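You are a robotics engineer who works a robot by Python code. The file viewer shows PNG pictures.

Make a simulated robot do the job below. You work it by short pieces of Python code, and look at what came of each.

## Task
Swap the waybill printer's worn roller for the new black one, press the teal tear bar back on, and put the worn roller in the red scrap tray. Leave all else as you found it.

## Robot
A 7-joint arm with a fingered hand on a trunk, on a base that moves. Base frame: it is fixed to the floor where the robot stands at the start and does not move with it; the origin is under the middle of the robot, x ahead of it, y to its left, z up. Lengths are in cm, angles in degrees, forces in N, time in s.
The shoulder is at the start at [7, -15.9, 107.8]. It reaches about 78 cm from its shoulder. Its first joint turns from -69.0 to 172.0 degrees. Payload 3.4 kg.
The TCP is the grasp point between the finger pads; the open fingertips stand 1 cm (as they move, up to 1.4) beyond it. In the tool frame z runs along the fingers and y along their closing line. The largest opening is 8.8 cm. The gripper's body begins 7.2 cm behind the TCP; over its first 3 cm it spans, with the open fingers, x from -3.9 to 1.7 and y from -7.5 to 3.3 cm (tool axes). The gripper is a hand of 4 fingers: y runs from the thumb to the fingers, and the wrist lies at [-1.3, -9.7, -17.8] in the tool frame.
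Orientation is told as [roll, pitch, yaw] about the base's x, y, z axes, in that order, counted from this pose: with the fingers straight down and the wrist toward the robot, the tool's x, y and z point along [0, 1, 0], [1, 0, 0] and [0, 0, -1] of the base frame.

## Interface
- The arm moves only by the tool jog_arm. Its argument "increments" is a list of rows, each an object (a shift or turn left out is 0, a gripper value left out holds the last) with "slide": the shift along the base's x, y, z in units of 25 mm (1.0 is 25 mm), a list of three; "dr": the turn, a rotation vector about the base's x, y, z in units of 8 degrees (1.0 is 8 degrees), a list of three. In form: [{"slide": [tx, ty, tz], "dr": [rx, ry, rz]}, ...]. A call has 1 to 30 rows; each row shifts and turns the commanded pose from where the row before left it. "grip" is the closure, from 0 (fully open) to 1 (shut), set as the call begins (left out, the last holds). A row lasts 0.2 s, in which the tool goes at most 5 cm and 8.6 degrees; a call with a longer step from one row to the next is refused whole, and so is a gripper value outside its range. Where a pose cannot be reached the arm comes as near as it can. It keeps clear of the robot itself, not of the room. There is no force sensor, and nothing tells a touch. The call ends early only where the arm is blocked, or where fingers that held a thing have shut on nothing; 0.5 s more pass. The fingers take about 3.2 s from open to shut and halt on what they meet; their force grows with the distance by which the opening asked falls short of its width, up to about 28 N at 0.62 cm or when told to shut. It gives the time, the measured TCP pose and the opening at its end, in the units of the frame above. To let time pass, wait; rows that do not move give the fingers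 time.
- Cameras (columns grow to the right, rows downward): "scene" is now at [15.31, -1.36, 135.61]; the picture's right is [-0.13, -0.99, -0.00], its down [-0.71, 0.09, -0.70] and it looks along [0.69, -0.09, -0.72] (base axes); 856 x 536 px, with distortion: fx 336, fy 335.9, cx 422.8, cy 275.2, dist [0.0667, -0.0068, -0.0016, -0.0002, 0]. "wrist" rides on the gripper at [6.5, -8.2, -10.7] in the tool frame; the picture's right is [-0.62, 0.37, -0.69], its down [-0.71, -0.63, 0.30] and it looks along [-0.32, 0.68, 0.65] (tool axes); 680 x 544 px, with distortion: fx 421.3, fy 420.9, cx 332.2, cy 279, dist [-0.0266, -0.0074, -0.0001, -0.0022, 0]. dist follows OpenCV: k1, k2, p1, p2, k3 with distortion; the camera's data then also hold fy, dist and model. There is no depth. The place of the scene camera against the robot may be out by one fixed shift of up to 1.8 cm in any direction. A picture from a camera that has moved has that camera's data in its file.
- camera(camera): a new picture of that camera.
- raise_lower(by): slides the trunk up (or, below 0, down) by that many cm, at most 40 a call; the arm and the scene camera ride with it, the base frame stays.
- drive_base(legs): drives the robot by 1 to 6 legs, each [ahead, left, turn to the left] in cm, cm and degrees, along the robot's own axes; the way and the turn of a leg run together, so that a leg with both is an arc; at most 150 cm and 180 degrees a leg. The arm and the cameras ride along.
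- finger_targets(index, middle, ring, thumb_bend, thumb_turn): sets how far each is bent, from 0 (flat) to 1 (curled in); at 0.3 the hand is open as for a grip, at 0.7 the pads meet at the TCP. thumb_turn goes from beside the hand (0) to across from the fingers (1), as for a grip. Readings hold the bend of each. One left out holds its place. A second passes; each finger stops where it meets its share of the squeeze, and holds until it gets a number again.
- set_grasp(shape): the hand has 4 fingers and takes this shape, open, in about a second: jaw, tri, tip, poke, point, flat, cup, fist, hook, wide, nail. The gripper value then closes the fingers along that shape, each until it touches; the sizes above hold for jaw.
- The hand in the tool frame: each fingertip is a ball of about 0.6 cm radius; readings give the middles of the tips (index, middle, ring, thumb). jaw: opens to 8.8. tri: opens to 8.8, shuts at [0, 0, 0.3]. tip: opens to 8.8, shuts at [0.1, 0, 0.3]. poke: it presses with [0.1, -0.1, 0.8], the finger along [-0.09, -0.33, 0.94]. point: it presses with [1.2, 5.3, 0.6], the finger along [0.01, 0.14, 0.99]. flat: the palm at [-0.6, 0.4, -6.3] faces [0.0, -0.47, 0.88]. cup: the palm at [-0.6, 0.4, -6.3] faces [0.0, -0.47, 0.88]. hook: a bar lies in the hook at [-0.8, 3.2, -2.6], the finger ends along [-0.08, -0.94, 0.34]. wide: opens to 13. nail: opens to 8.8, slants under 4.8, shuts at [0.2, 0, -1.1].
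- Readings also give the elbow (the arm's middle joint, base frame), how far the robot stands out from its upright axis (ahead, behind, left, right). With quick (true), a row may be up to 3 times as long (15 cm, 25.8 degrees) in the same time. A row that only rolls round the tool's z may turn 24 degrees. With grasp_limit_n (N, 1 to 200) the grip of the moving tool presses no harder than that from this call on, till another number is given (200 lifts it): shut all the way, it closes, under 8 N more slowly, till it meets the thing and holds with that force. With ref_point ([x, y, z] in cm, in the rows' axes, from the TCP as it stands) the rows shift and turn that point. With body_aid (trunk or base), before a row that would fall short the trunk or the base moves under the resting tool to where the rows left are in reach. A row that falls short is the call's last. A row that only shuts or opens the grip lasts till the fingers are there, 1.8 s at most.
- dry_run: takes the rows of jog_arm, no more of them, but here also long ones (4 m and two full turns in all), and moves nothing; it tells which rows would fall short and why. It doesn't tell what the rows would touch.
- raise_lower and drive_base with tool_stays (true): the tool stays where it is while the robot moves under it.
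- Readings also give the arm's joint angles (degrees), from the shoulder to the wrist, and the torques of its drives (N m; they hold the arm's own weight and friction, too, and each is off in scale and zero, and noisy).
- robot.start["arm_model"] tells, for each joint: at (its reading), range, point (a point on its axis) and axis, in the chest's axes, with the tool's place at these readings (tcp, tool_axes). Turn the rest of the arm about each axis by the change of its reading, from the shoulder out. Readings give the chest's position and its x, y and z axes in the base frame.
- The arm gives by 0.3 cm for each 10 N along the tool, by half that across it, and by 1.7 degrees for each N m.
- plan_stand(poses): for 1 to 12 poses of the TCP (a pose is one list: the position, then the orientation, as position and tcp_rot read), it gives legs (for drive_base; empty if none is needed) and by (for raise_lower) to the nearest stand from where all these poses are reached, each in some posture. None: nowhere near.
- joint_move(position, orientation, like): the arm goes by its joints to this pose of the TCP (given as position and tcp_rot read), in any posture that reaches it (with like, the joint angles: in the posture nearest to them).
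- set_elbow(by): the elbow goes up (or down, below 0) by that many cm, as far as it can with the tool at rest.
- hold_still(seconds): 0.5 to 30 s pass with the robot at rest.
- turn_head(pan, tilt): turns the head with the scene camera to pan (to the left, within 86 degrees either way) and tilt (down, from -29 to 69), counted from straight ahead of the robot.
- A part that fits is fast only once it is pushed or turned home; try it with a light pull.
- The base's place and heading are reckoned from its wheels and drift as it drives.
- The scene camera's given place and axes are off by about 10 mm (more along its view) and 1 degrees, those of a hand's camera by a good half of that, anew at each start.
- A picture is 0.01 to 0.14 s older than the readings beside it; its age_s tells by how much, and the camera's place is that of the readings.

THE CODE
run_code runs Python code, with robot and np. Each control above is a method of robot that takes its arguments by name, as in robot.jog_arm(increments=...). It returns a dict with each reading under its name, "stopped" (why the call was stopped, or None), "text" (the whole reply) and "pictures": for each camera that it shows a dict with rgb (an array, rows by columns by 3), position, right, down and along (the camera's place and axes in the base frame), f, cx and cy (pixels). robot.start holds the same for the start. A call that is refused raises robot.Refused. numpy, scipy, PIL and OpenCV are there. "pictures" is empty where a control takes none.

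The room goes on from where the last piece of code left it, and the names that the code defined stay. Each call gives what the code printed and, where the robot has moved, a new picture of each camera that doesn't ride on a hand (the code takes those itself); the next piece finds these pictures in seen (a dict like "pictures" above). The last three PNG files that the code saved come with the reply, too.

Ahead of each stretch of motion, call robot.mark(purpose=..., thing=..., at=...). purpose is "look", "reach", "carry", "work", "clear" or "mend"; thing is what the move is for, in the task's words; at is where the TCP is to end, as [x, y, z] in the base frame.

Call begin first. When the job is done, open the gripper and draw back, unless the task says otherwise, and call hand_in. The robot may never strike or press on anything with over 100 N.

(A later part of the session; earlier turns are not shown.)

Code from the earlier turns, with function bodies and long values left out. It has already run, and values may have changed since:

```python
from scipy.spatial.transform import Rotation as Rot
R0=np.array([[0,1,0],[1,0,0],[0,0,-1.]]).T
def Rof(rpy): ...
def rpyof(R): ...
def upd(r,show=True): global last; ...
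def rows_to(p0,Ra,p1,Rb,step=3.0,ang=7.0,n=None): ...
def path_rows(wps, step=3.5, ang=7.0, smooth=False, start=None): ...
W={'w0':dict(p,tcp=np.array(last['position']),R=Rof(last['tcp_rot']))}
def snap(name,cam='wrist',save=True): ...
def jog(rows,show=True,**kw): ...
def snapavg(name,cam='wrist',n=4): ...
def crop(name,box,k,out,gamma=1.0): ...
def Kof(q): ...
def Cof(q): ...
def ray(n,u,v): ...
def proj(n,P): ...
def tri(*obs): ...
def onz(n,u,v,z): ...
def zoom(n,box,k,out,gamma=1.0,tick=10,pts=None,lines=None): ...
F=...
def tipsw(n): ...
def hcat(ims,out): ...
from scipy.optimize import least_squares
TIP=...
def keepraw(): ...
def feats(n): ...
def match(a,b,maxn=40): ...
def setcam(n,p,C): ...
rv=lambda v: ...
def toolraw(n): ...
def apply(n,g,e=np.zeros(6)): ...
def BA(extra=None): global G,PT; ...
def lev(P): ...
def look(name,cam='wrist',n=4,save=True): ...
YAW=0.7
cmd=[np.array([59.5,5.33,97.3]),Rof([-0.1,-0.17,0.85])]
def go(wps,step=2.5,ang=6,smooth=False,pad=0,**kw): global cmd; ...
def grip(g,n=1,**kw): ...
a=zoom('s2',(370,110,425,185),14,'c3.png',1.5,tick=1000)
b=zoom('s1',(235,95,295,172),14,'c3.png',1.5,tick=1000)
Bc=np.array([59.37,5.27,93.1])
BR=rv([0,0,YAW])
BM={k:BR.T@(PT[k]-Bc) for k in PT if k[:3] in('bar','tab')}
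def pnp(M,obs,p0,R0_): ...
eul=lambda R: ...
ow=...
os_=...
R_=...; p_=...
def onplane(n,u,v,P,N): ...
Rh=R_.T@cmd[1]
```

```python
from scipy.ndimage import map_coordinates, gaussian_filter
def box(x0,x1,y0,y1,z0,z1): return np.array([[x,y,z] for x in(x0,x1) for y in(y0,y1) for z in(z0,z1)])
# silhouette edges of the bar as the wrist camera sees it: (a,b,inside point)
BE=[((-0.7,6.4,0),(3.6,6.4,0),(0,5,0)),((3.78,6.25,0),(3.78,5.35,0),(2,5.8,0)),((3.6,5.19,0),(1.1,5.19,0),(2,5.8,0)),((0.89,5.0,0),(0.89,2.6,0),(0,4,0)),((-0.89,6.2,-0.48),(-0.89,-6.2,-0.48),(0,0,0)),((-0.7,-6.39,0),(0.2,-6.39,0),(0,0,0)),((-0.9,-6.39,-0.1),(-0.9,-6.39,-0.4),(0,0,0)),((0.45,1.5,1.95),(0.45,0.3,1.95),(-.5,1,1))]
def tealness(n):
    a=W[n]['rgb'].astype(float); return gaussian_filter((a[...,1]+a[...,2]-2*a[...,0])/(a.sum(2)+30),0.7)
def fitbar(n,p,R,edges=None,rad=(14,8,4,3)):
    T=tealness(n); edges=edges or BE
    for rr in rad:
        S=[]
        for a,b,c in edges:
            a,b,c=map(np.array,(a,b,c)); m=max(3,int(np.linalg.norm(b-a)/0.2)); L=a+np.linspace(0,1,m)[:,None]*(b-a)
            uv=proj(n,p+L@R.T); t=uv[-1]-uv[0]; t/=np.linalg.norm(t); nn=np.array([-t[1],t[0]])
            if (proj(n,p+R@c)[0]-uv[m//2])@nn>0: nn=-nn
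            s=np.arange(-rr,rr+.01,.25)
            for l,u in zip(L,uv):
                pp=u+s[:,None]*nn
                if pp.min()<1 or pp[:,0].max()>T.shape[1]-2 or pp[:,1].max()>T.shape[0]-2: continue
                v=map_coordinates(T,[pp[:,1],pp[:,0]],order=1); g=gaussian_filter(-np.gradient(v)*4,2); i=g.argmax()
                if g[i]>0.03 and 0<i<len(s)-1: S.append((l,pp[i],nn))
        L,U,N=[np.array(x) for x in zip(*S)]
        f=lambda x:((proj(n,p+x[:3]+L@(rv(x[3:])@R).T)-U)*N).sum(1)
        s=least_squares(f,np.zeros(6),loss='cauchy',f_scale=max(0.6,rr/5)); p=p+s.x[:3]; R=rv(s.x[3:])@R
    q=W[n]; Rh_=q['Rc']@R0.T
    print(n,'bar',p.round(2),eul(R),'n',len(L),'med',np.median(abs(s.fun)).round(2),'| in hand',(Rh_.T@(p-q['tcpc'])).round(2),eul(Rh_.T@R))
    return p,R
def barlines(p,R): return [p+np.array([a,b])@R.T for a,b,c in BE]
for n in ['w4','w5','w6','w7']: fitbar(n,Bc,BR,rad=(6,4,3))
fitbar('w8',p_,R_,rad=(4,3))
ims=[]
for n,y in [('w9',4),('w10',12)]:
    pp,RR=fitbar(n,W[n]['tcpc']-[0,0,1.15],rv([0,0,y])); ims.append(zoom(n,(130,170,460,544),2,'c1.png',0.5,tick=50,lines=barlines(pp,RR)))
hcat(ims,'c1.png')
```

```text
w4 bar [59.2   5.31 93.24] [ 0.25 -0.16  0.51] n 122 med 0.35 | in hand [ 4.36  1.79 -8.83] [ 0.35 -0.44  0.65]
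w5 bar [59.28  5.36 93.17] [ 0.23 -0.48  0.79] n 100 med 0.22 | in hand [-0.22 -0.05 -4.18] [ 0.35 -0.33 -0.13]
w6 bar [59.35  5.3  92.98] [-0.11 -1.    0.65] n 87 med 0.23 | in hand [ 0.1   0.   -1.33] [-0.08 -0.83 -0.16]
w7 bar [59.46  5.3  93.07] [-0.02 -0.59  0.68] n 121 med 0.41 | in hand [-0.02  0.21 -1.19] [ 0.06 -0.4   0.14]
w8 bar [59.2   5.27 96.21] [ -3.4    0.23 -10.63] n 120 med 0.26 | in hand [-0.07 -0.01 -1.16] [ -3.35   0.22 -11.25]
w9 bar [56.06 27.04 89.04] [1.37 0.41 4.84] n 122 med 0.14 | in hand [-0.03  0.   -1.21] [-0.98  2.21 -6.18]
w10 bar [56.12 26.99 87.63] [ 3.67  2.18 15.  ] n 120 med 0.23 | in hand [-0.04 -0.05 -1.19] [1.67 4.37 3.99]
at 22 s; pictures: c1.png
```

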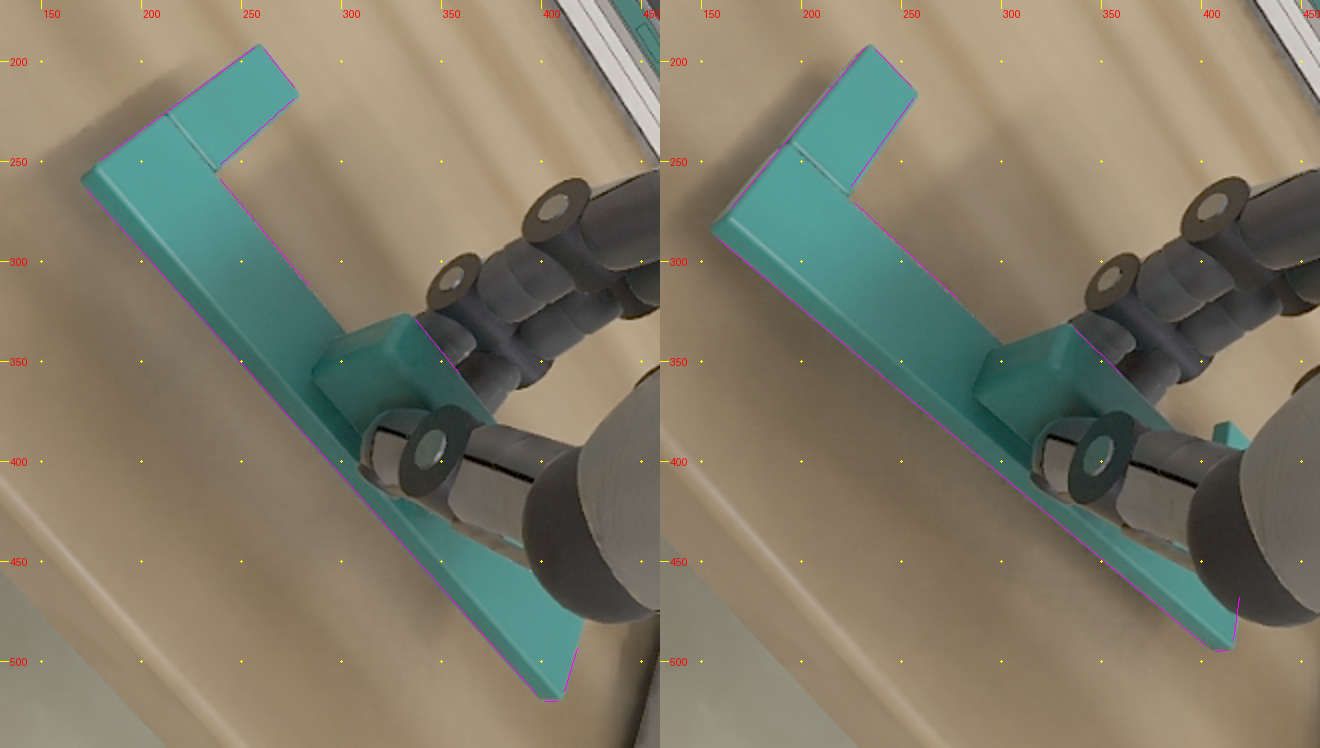

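```python
go([([56,27,88.3],[-1.5,-2,-3])],step=0.3,ang=6)
look('w11',save=False)
robot.mark(purpose='clear',thing='teal tear bar',at=[56,27,92])
grip(0.58)
look('w12')
for n,y in [('w11',4),('w12',3)]:
    pp,RR=fitbar(n,W[n]['tcpc']-[0,0,1.15],rv([0,0,y]),rad=(25,14,8,4,3)); ims.append(zoom(n,(130,170,460,544),2,'c1.png',0.5,tick=50,lines=barlines(pp,RR)))
hcat(ims[-2:],'c1.png')
```

```text
{'stopped': None, 'clock': 23.0, 'position': [56.03, 26.88, 88.39], 'tcp_rot': [-1.3, -2.1, -3.1], 'width': 0.43, 'bend': [0.7, 0.66, 1.0, 0.68, 1.0], 'joint angles': [110.6, 28.9, 65.5, 120.0, 58.3, 74.5, -78.2], 'elbow': [40.72, -0.63, 115.81]}
err [ 0.03 -0.12  0.09] torques [9.01, -0.36, 3.48, -1.88, -0.39, 0.23, 0.08]
w11 tool from cam [55.94 27.07 88.6 ] [-1.49 -2.09 -3.02] tips [[0.44, 0.76, 0.36], [-0.67, 1.0, 0.26], [-2.07, -0.31, -5.5], [-0.26, -0.7, 0.17]]
{'stopped': None, 'clock': 24.4, 'position': [56.04, 26.9, 88.41], 'tcp_rot': [-1.4, -2.2, -3.0], 'width': 3.72, 'bend': [0.53, 0.53, 0.96, 0.51, 1.0], 'joint angles': [110.6, 28.9, 65.5, 120.0, 58.3, 74.4, -78.2], 'elbow': [40.72, -0.63, 115.81]}
[[0.68, 2.4, 0.33], [-0.83, 2.56, 0.31], [-2.06, -0.68, -4.76], [0.03, -2.6, 0.21]] [8.39, 0.49, 3.18, -1.37, -0.47, 0.15, 0.03]
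w12 tool from cam [55.95 27.09 88.62] [-1.5  -2.13 -2.98] tips [[0.68, 2.4, 0.33], [-0.83, 2.56, 0.31], [-2.06, -0.68, -4.76], [0.03, -2.6, 0.21]]
w11 bar [55.93 26.88 87.4 ] [0.54 1.46 9.73] n 116 med 0.24 | in hand [-0.05 -0.16 -1.2 ] [ 2.46  3.17 12.85]
w12 bar [56.   27.09 86.9 ] [ 0.15 13.9   4.92] n 94 med 0.24 | in hand [-0.02  0.04 -1.72] [ 2.  15.8  8.4]
at 24 s; pictures: scene, w12.png, c1.png
```

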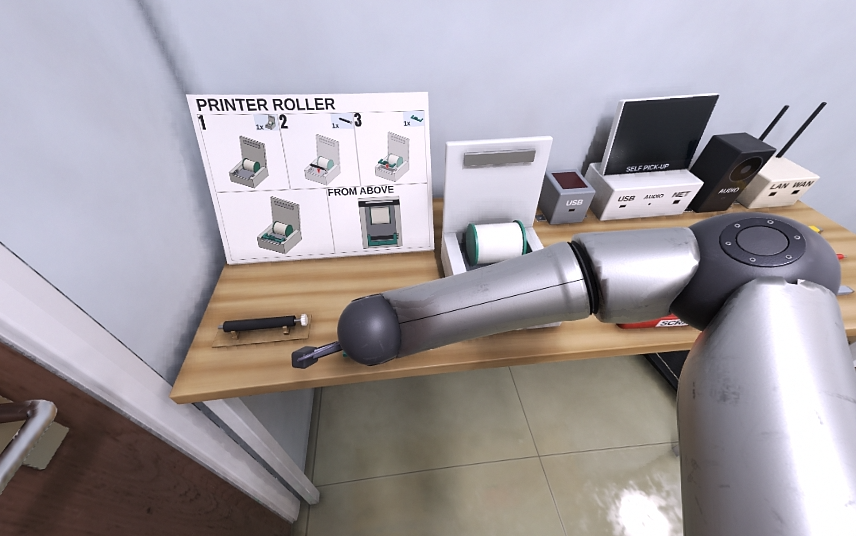

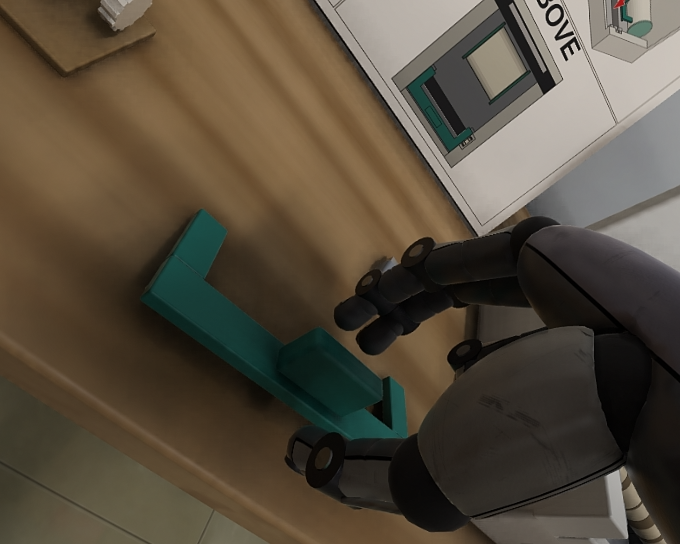

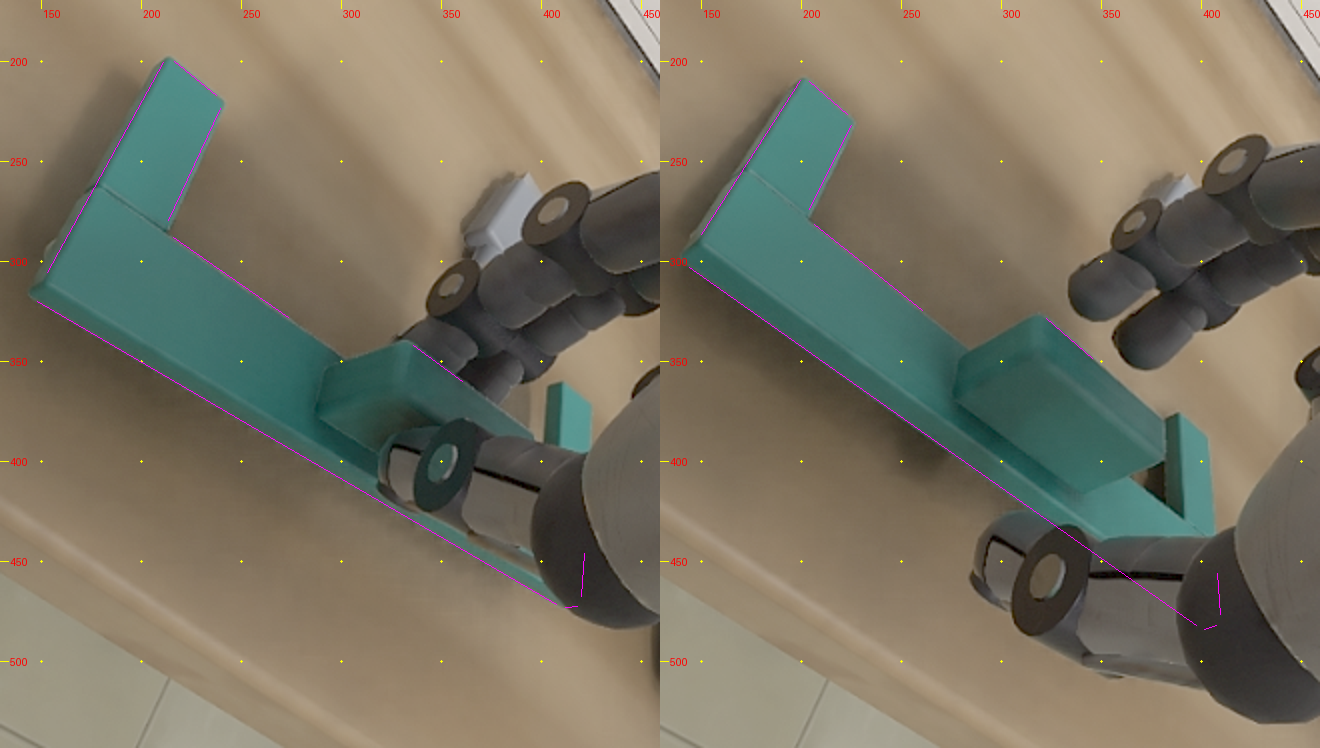

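```python
robot.mark(purpose='reach',thing='worn roller',at=[61.7,5.3,92])
go([([56.2,26.5,92.5],[-1,-1.5,-2]),([57,18,97.5],[0,0,0]),([58,5.3,99],[0,0,YAW])],step=2.8,smooth=True)
look('w13',save=False); look('s6','scene',save=False)
zoom('w13',(70,190,400,490),4,'c1.png',0.55)
zoom('s6',(460,262,575,320),12,'c2.png',1.0)
zoom('s6',(330,305,450,365),12,'c3.png',1.0)
```

```text
{'stopped': None, 'clock': 27.1, 'position': [58.03, 5.23, 99.01], 'tcp_rot': [0.3, 0.0, 0.5], 'width': 3.78, 'bend': [0.53, 0.53, 0.95, 0.51, 1.0], 'joint angles': [126.8, 71.4, 66.5, 118.8, 78.1, 69.2, -130.4], 'elbow': [26.22, -14.9, 113.89]}
err [ 0.03 -0.07  0.01] torques [6.32, -5.8, 3.59, -2.05, -0.29, -0.22, -0.02]
w13 tool from cam [58.11  5.39 99.14] [0.25 0.03 0.47] tips [[0.68, 2.4, 0.33], [-0.83, 2.56, 0.31], [-2.06, -0.68, -4.76], [0.03, -2.6, 0.21]]
at 27 s; pictures: scene, c1.png, c2.png, c3.png
```

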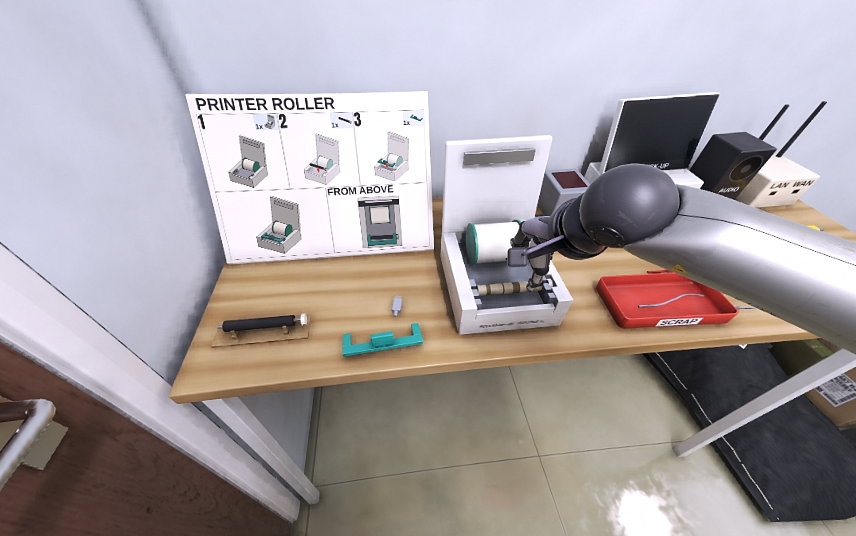

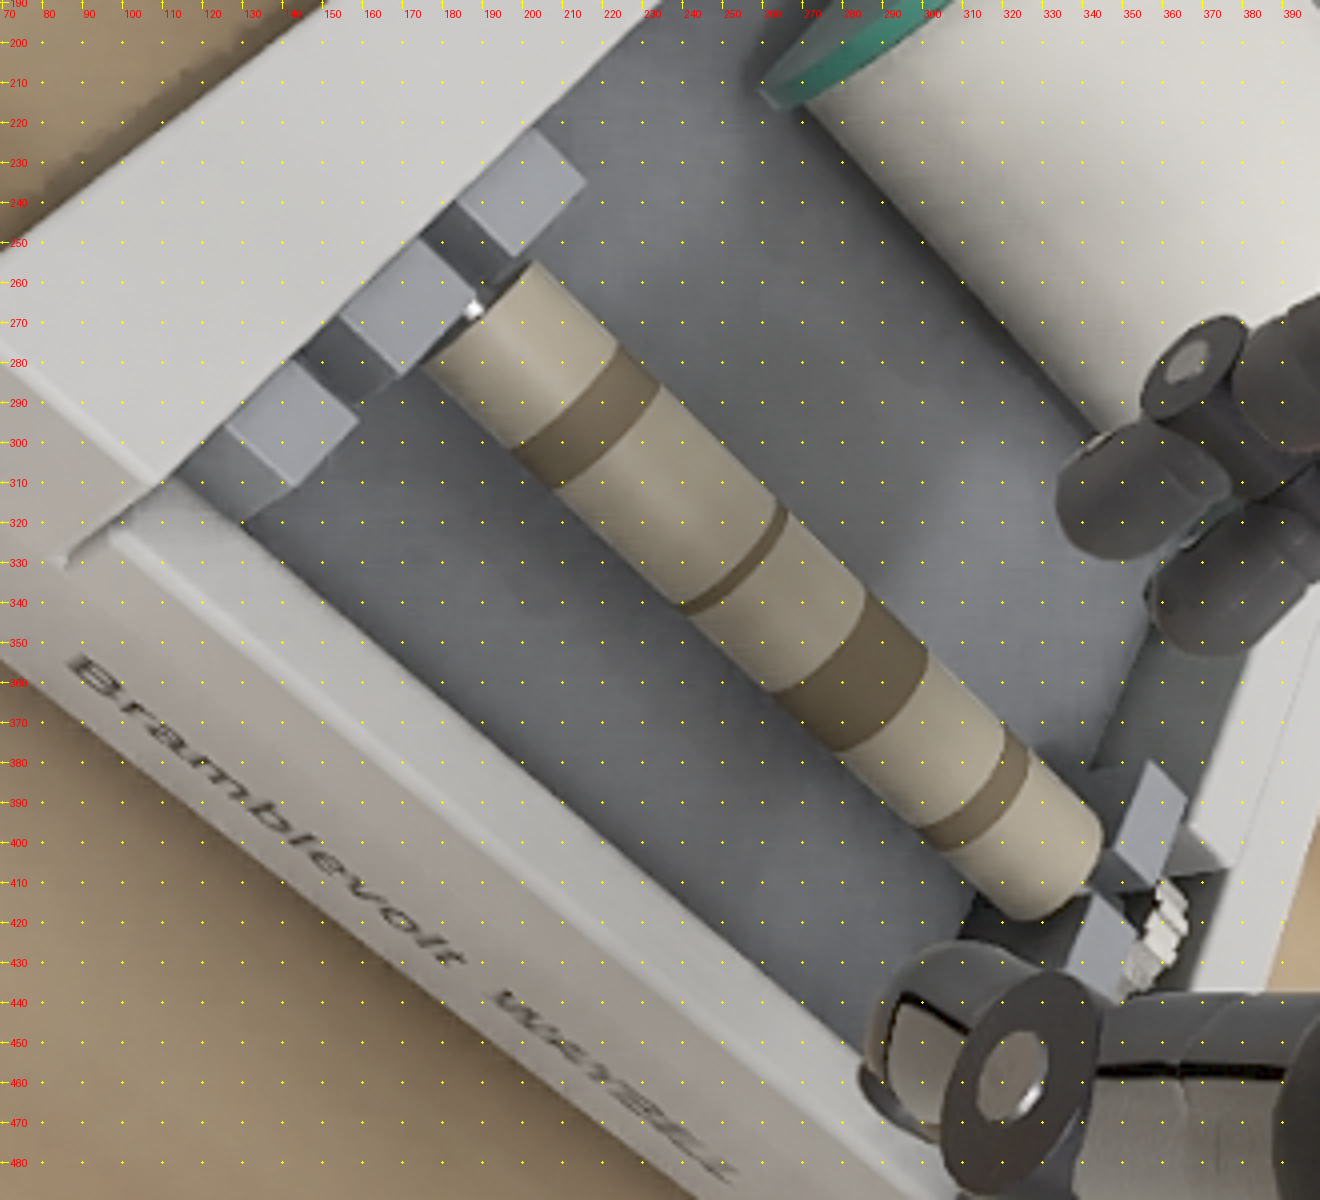

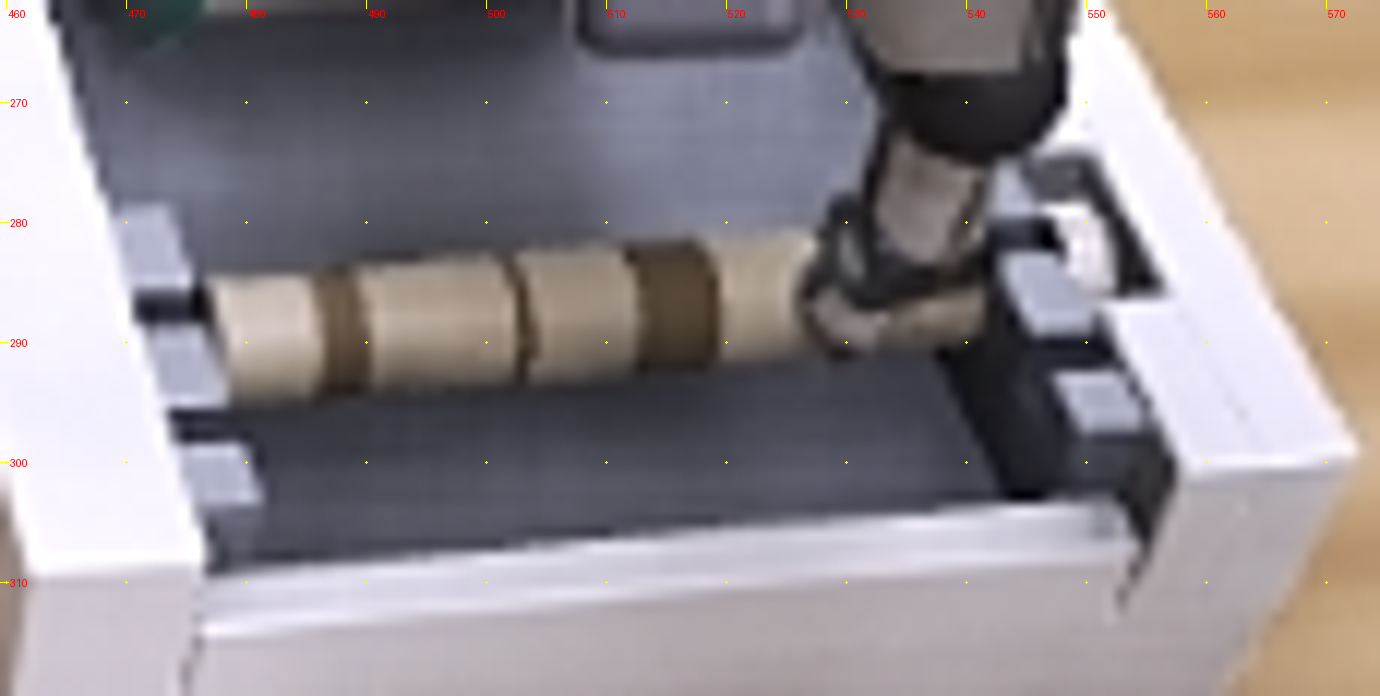

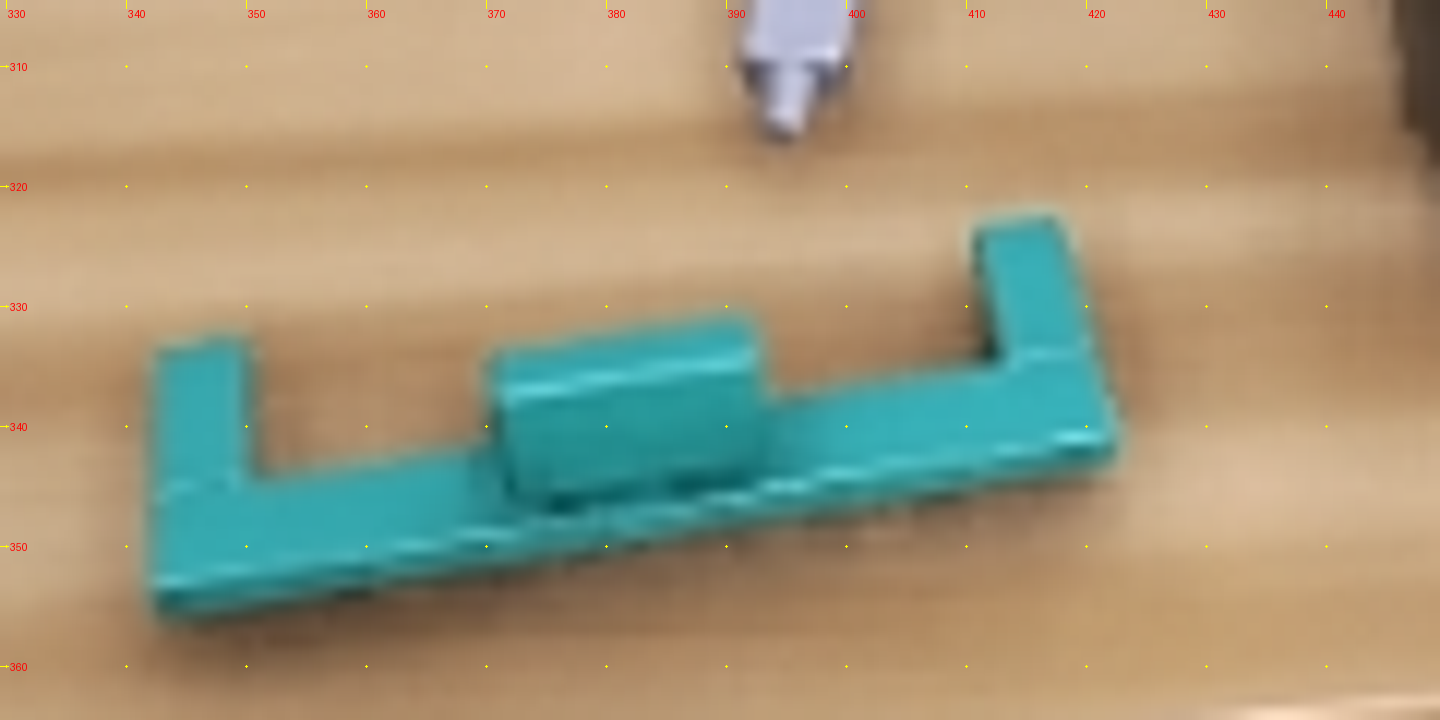

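```python
add={
'A0':[('w13',125.3,295.5),('w8',116,302.5)],
'A1':[('w13',143,311.3),('w8',136.5,320.7),('s6',481.3,303)],
'A2':[('w13',159.3,294.7),('w8',154.7,301.2),('s6',480,298.2)],
'A3':[('w13',143,279),('w8',137,284)],
'B0':[('w13',154.3,267.7),('w8',149.5,271)],
'B1':[('w13',170,283.5),('w8',167,288),('s6',478.5,295.3)],
'B2':[('w13',189.3,263.7)],
'B3':[('w13',174.3,249),('w8',173,250)],
'C0':[('w13',183.3,239.3),('w8',183,239)],
'C1':[('w13',198,253.7),('s6',475.5,285.5)],
'C2':[('w13',216.5,235),('s6',473.5,278.3)],
'RC2':[('w13',357,379.3)],
'RC1':[('w13',347,401)],
'RC0':[('w13',357.3,410.7)],
'RB2':[('w13',342,412.7),('s6',542.3,282.7)],
'RA1':[('w8',335.5,491.5),('s6',550.3,297.5)],
'RA0':[('w8',348,502),('s6',555,297)],
'RA2':[('w8',342.5,470.5),('s6',547,292.5)],
'notchL':[('w13',85.3,330.3),('w8',71,341)],
'notchR':[('w8',297.5,521)],
'frontL':[('w13',97,323.3),('w8',83,333.5)],
'frontR':[('w8',317,521.5)],
'TLFi':[('w13',107,311.5),('w8',95.5,320.3)],
'TRFi':[('w8',343.7,527)],
'pockB':[('w13',376.5,406.3)],
}
for k,v in add.items():
    if len(F.get(k,[])+v)>1 and k not in ('A0','A3','B0','B3','C0'): F[k]=F.get(k,[])+v
def lev(P): return np.array([P['barLB'][2]-P['barRB'][2],P['TLF'][2]-P['TRF'][2],P['TRB'][2]-P['TRF'][2],P['notchL'][2]-P['notchR'][2]]+[P[k][2]-P['A1'][2] for k in ['A2','B1','C1','C2','RB2','RA1','RA0','RA2']])/0.05
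TIP+= [('w13',0,348.5,314.3,2),('w13',1,372.3,338.5,2),('w13',3,309.5,448,2.5)]
BA(lev)
```

```text
cost 185.01794560385733 815 489
G [ 0.65  0.7   0.84  0.28 -0.    0.53  1.34 -1.13 -1.43 -0.37  0.72  0.78
  0.26  0.57  0.05]
sd [0.07 0.08 0.09 0.14 0.12 0.13 0.21 0.21 0.23 0.19 0.27 0.18 0.08 0.12
 0.1 ]
s1 [ 0.    0.01 -0.02  0.06  0.06  0.06]
s2 [-0.   -0.01  0.01 -0.03 -0.03 -0.05]
s3 [ 0.   -0.01  0.   -0.01 -0.   -0.  ]
s6 [ 0.01 -0.    0.01 -0.02 -0.01  0.  ]
w0 [ 0.02 -0.    0.04  0.    0.02  0.01]
w1 [-0.02  0.01 -0.03  0.06 -0.01 -0.01]
w13 [-0.08 -0.   -0.   -0.01  0.04  0.01]
w2 [ 0.01 -0.02  0.    0.    0.05 -0.04]
w3 [-0.02 -0.05 -0.01 -0.03 -0.05  0.02]
w4 [ 0.08  0.06 -0.   -0.02 -0.02 -0.04]
w8 [ 0.01  0.01  0.01 -0.02 -0.03  0.03]
w3 0 [0.4 2.2]; w3 1 [ 0.9 -0.5]; w3 2 [-1.1  1.7]; w3 3 [ 3.4 -1. ]; w4 0 [-1.  -1.8]; w4 1 [-1.5 -2. ]; w4 3 [ 1.1 -1.4]; s3 0 [-0.1  0.1]; s3 1 [-0.2  0.5]; s3 3 [ 0.4 -0.7]; w13 0 [-0.2  1.2]; w13 1 [1.8 0.6]; w13 3 [-2.7  0. ]; 
TLF [57.26 14.14 92.6 ] [0.1  0.08 0.12]
TLFi [57.24 11.78 92.61] [0.09 0.07 0.12]
BLF [57.24 13.97 85.78] [0.11 0.08 0.14]
BRF [57.48 -3.56 85.83] [0.11 0.09 0.15]
TRF [57.45 -3.66 92.63] [0.11 0.09 0.12]
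TRFi [57.33 -1.29 92.74] [0.1  0.08 0.12]
TRB [76.22 -3.33 92.66] [0.21 0.11 0.13]
TLB [75.77 14.35 92.88] [0.33 0.11 0.2 ]
barLB [63.12 11.73 93.1 ] [0.11 0.08 0.12]
barLBi [63.11 10.49 93.11] [0.12 0.08 0.13]
barRBi [63.27  0.11 93.08] [0.12 0.08 0.13]
barRB [63.27 -1.06 93.1 ] [0.11 0.09 0.12]
barLF [58.47 11.68 93.07] [0.1  0.08 0.12]
barRF [58.58 -1.15 93.07] [0.11 0.08 0.12]
frontL [57.25 11.65 91.  ] [0.09 0.08 0.12]
frontR [57.39 -1.19 91.07] [0.1  0.08 0.12]
barLi [60.23 10.46 93.06] [0.11 0.08 0.14]
barRi [6.037e+01 6.000e-02 9.306e+01] [0.12 0.09 0.14]
tabLF [58.92  6.97 95.09] [0.11 0.08 0.13]
tabRF [58.9   3.53 95.11] [0.11 0.08 0.13]
tabLB [59.76  6.94 95.02] [0.11 0.08 0.13]
tabRB [59.86  3.5  94.91] [0.11 0.08 0.13]
pockF [60.44 -2.29 92.63] [0.11 0.09 0.13]
pockB [63.27 -2.25 92.56] [0.11 0.09 0.12]
notchL [57.23 11.7  89.63] [0.1  0.08 0.12]
notchR [57.35 -1.26 89.65] [0.1  0.09 0.12]
A1 [58.25 10.81 92.43] [0.11 0.08 0.16]
A2 [59.25 10.83 92.44] [0.12 0.08 0.17]
B1 [59.98 10.84 92.42] [0.12 0.08 0.17]
C1 [62.08 10.88 92.43] [0.14 0.08 0.17]
C2 [63.61 10.88 92.43] [0.15 0.08 0.17]
RB2 [61.43 -0.24 92.43] [0.13 0.13 0.17]
RA1 [58.41 -0.42 92.42] [0.11 0.14 0.17]
RA0 [58.42 -1.3  92.43] [0.11 0.14 0.17]
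RA2 [59.37 -0.34 92.44] [0.12 0.14 0.17]
at 27 s; pictures: none, as the robot has not moved
```

```python
Bc=np.array([59.42,5.28,93.08]); BR=rv([0,0,YAW])
loc=lambda P:(np.array(P)-Bc)@BR
wor=lambda L:Bc+np.array(L)@BR.T
for k,v in add.items():
    if k[0] in 'ABCR': print(k,[loc(onz(*o,92.45)).round(2).tolist() for o in v])
def linedist(n,u,v,P,a):
    c,d=ray(n,u,v); m=np.cross(d,a); return abs((P-c)@m)/np.linalg.norm(m)
sil=[('w13',202.3,254.5),('w13',223.7,275.3),('w13',266,316.7),('w13',301,351.5),('w13',326,376),('w13',175.3,279.5),('w13',197.3,301.3),('w13',240,342),('w13',277.5,378),('w13',299,398.5),
('s6',484,283.9),('s6',484,294.9),('s6',520,281.3),('s6',520,292.2),('w4',201.5,233),('w4',240,270),('w4',289,319.5),('w3',152,92.3),('w3',229,177.5)]
f=lambda x:np.array([linedist(*o,wor([x[0],0,x[1]]),BR[:,1])-x[2] for o in sil]+[(x[0]-2.33)*1])
s=least_squares(f,[2.3,-1.6,.8]); print(s.x,s.fun.round(2)); RX,RZ,RR_=s.x
def circ(c,a,r,n=40):
    a=a/np.linalg.norm(a); e1=np.cross(a,[0,0,1.]); e1/=np.linalg.norm(e1); e2=np.cross(a,e1); t=np.linspace(0,2*np.pi,n)
    return c+r*(np.cos(t)[:,None]*e1+np.sin(t)[:,None]*e2)
def rolllines(c,a,r=0.8,h=5.3): return [circ(c+a*h,a,r),circ(c-a*h,a,r),circ(c-a*6.65,a,.85),circ(c-a*7.25,a,.85),circ(c+a*6.25,a,.27)]
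zoom('w13',(150,220,400,460),5,'c1.png',0.55,lines=rolllines(wor([RX,0,RZ]),BR[:,1],RR_))
zoom('w10',(60,0,250,110),7,'c2.png',0.55)
zoom('w9',(50,0,250,130),7,'c3.png',0.55)
```

```text
A0 [[-1.1, 6.46, -0.63], [-1.11, 6.45, -0.63]]
A1 [[-1.1, 5.56, -0.63], [-1.11, 5.54, -0.63], [-1.08, 5.52, -0.63]]
A2 [[-0.1, 5.55, -0.63], [-0.11, 5.55, -0.63], [-0.09, 5.5, -0.63]]
A3 [[-0.07, 6.45, -0.63], [-0.08, 6.42, -0.63]]
B0 [[0.66, 6.46, -0.63], [0.64, 6.44, -0.63]]
B1 [[0.62, 5.55, -0.63], [0.62, 5.56, -0.63], [0.54, 5.59, -0.63]]
B2 [[2.0, 5.54, -0.63]]
B3 [[2.01, 6.44, -0.63], [2.0, 6.41, -0.63]]
C0 [[2.71, 6.48, -0.63], [2.7, 6.45, -0.63]]
C1 [[2.71, 5.57, -0.63], [2.68, 5.6, -0.63]]
C2 [[4.24, 5.55, -0.63], [4.33, 5.56, -0.63]]
RC2 [[4.22, -5.61, -0.63]]
RC1 [[2.68, -5.53, -0.63]]
RC0 [[2.69, -6.45, -0.63]]
RB2 [[1.92, -5.52, -0.63], [2.05, -5.6, -0.63]]
RA1 [[-1.09, -5.66, -0.63], [-1.2, -5.7, -0.63]]
RA0 [[-1.08, -6.56, -0.63], [-1.18, -6.48, -0.63]]
RA2 [[-0.13, -5.61, -0.63], [-0.12, -5.57, -0.63]]
[ 2.36392496 -1.48280507  0.88826269] [-0.    0.01  0.03  0.02  0.03 -0.09 -0.05 -0.02  0.02  0.04  0.06  0.01
 -0.02  0.08 -0.05  0.01 -0.01 -0.03 -0.03  0.03]
at 27 s; pictures: c1.png, c2.png, c3.png
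```

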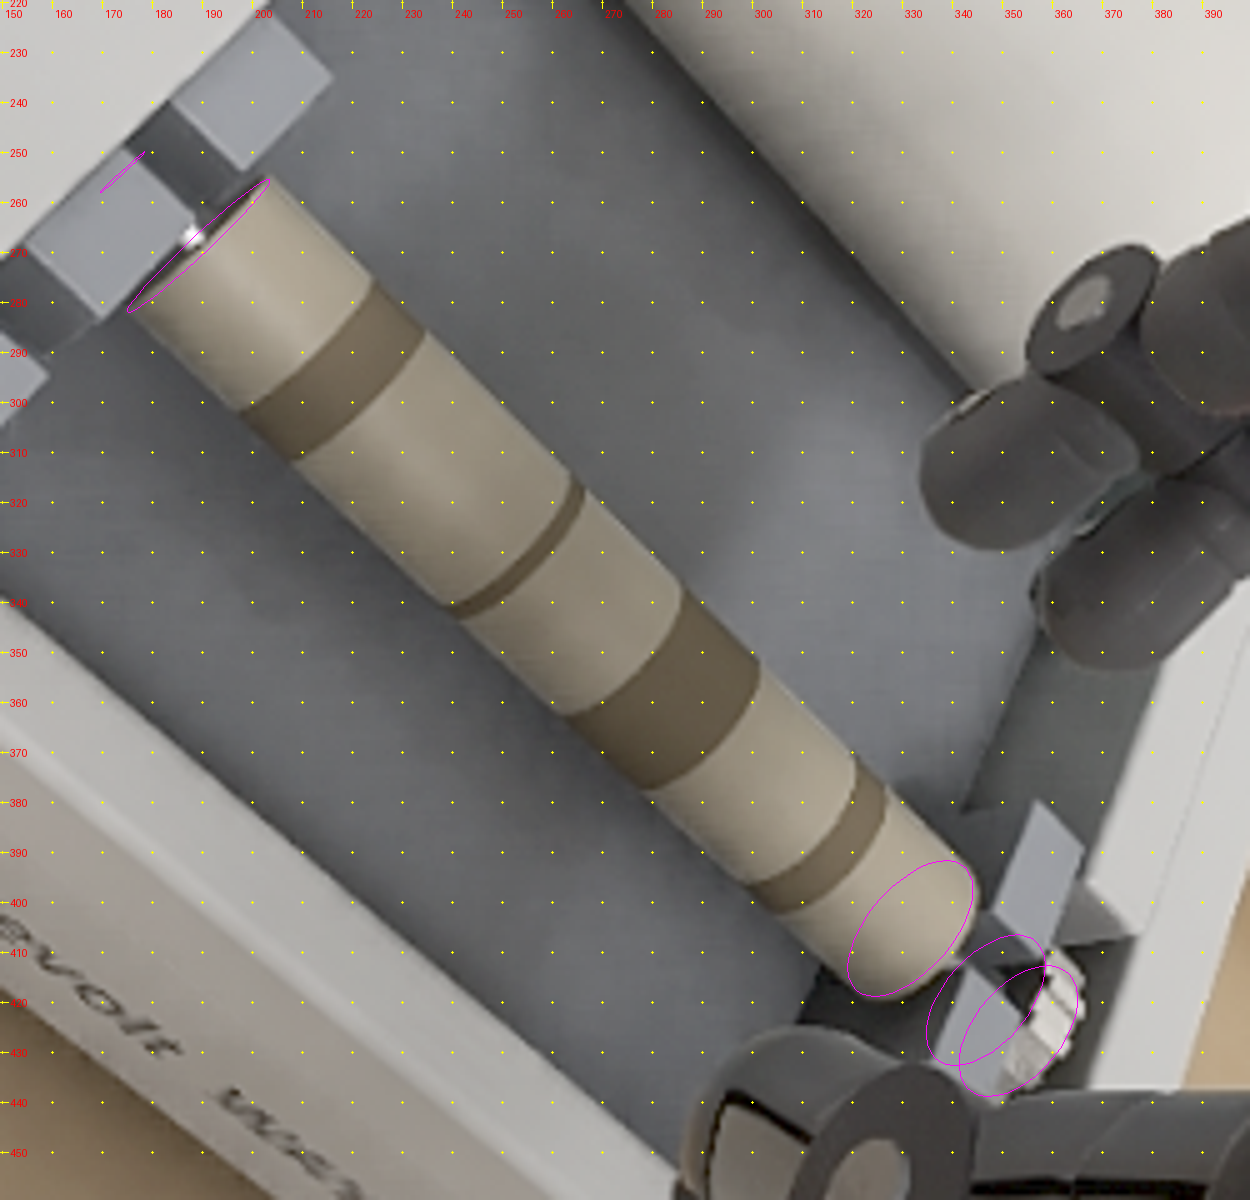

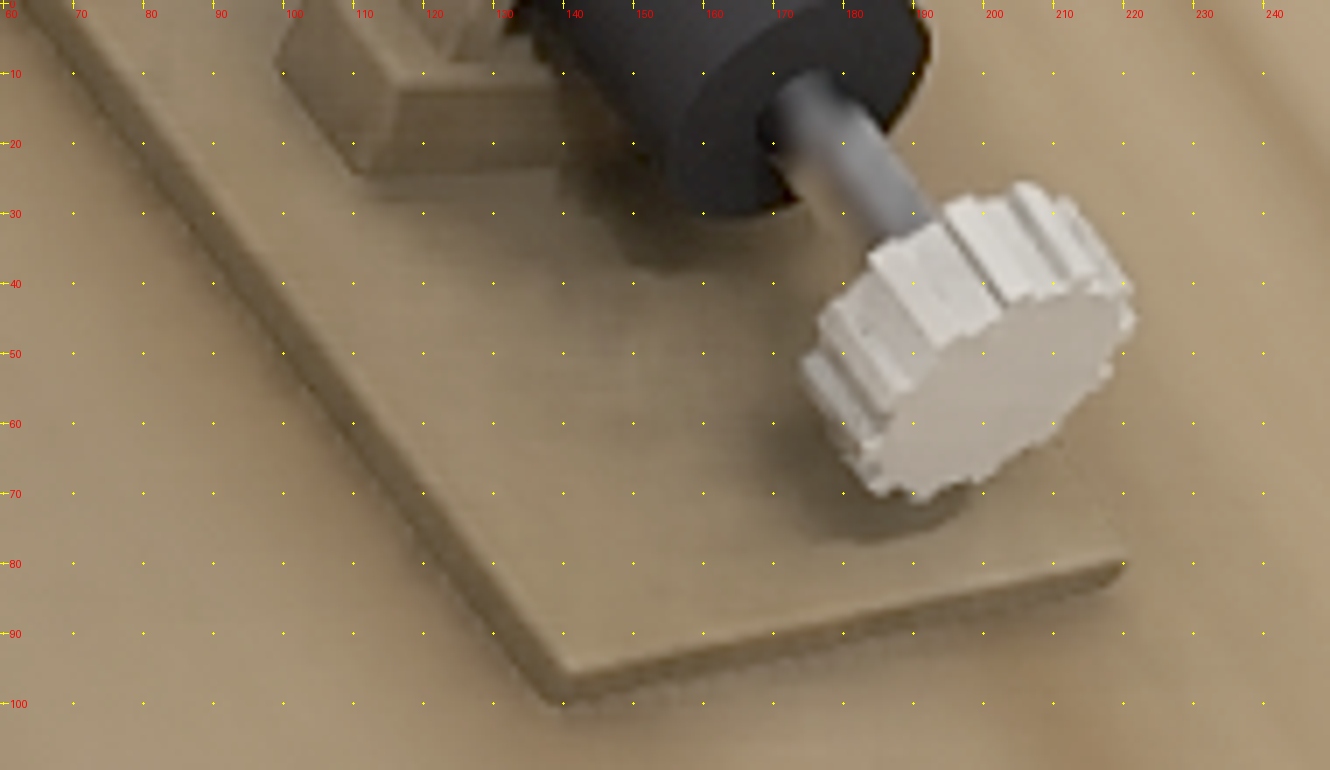

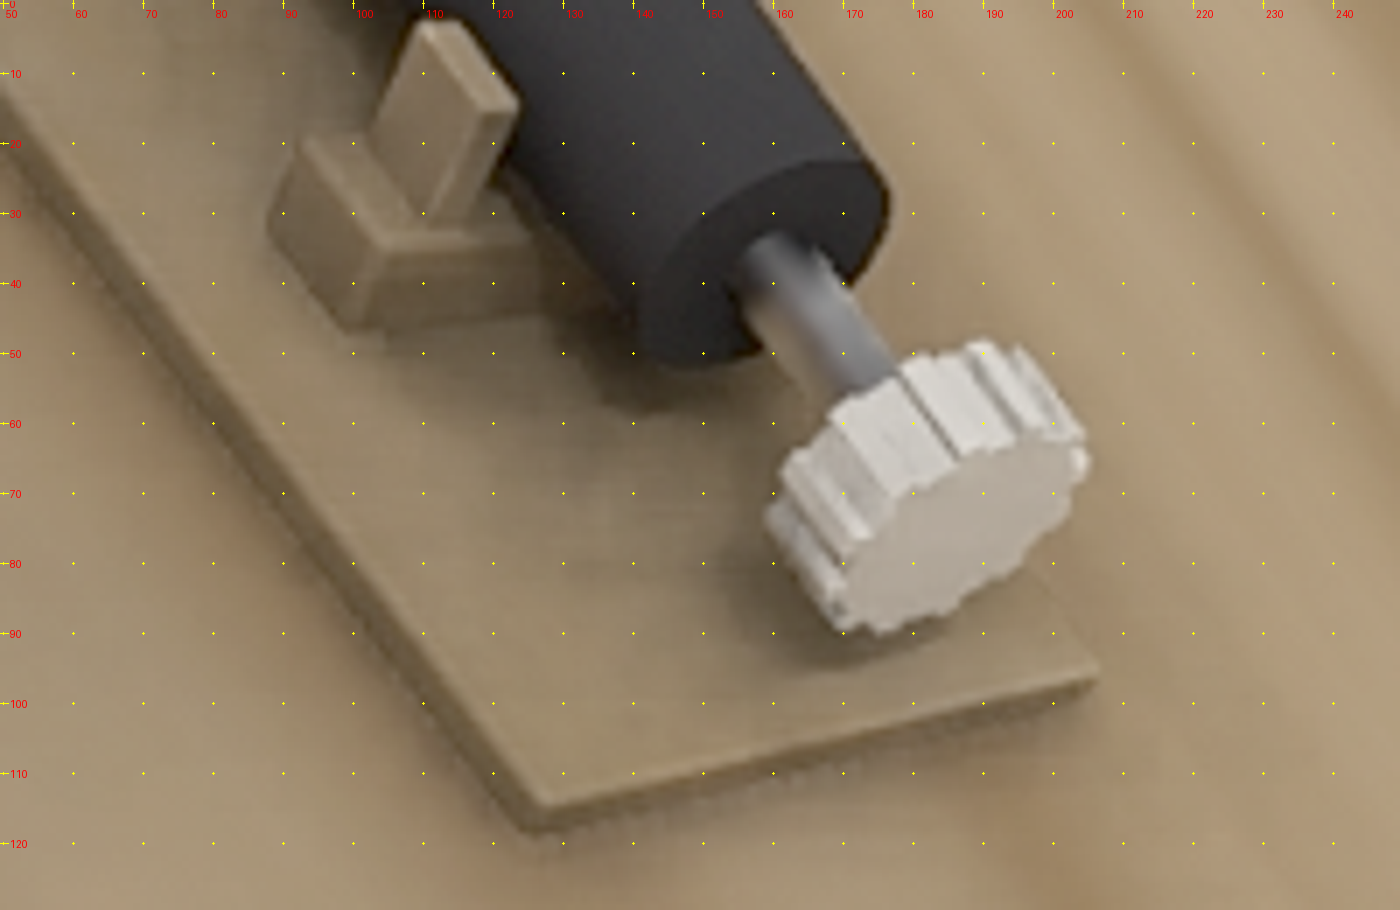

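```python
robot.mark(purpose='reach',thing='worn roller',at=[61.72,5.3,91.7])
go([([61.3,5.3,95.5],[0,0,YAW]),([61.72,5.3,93.5],[0,0,YAW]),([61.72,5.3,91.7],[0,0,YAW])],step=1.4,smooth=True,grip=0.65,grasp_limit_n=12)
look('w14',save=False)
grip(1.0,grasp_limit_n=12)
look('w15',save=False)
RC=wor([2.35,0,-1.5])
zoom('w14',(100,130,500,530),3,'c1.png',0.55,tick=20,lines=rolllines(RC,BR[:,1],.9,5.4))
zoom('w15',(100,130,500,530),3,'c2.png',0.55,tick=20,lines=rolllines(RC,BR[:,1],.9,5.4))
```

```text
{'stopped': None, 'clock': 29.0, 'position': [61.52, 5.28, 91.71], 'tcp_rot': [0.2, 0.0, 0.4], 'width': 3.13, 'bend': [0.56, 0.56, 0.95, 0.56, 1.0], 'joint angles': [115.5, 66.9, 63.5, 112.9, 69.0, 58.3, -126.9], 'elbow': [28.96, -13.96, 112.28]}
err [-0.2  -0.02  0.01] torques [6.68, -3.65, 3.69, -1.02, -0.39, -0.41, 0.05]
w14 tool from cam [61.67  5.23 91.95] [ 0.2  -0.02  0.48] tips [[0.71, 2.13, 0.21], [-0.81, 2.14, 0.32], [-2.11, -0.57, -4.61], [-0.02, -2.19, 0.24]]
{'stopped': None, 'clock': 30.9, 'position': [61.67, 5.23, 91.67], 'tcp_rot': [0.3, 0.0, 0.4], 'width': 1.59, 'bend': [0.63, 0.64, 0.99, 0.64, 1.0], 'joint angles': [115.5, 66.9, 63.5, 112.8, 69.0, 58.2, -126.9], 'elbow': [28.96, -13.96, 112.28]}
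[[0.8, 1.25, 0.32], [-0.67, 1.28, 0.31], [-2.15, -0.55, -5.11], [-0.04, -1.25, 0.23]] [6.8, -4.25, 3.57, -0.4, -0.03, -0.16, 0.01]
w15 tool from cam [61.81  5.33 91.77] [0.16 0.03 0.45] tips [[0.8, 1.25, 0.32], [-0.67, 1.28, 0.31], [-2.15, -0.55, -5.11], [-0.04, -1.25, 0.23]]
at 31 s; pictures: scene, c1.png, c2.png
```

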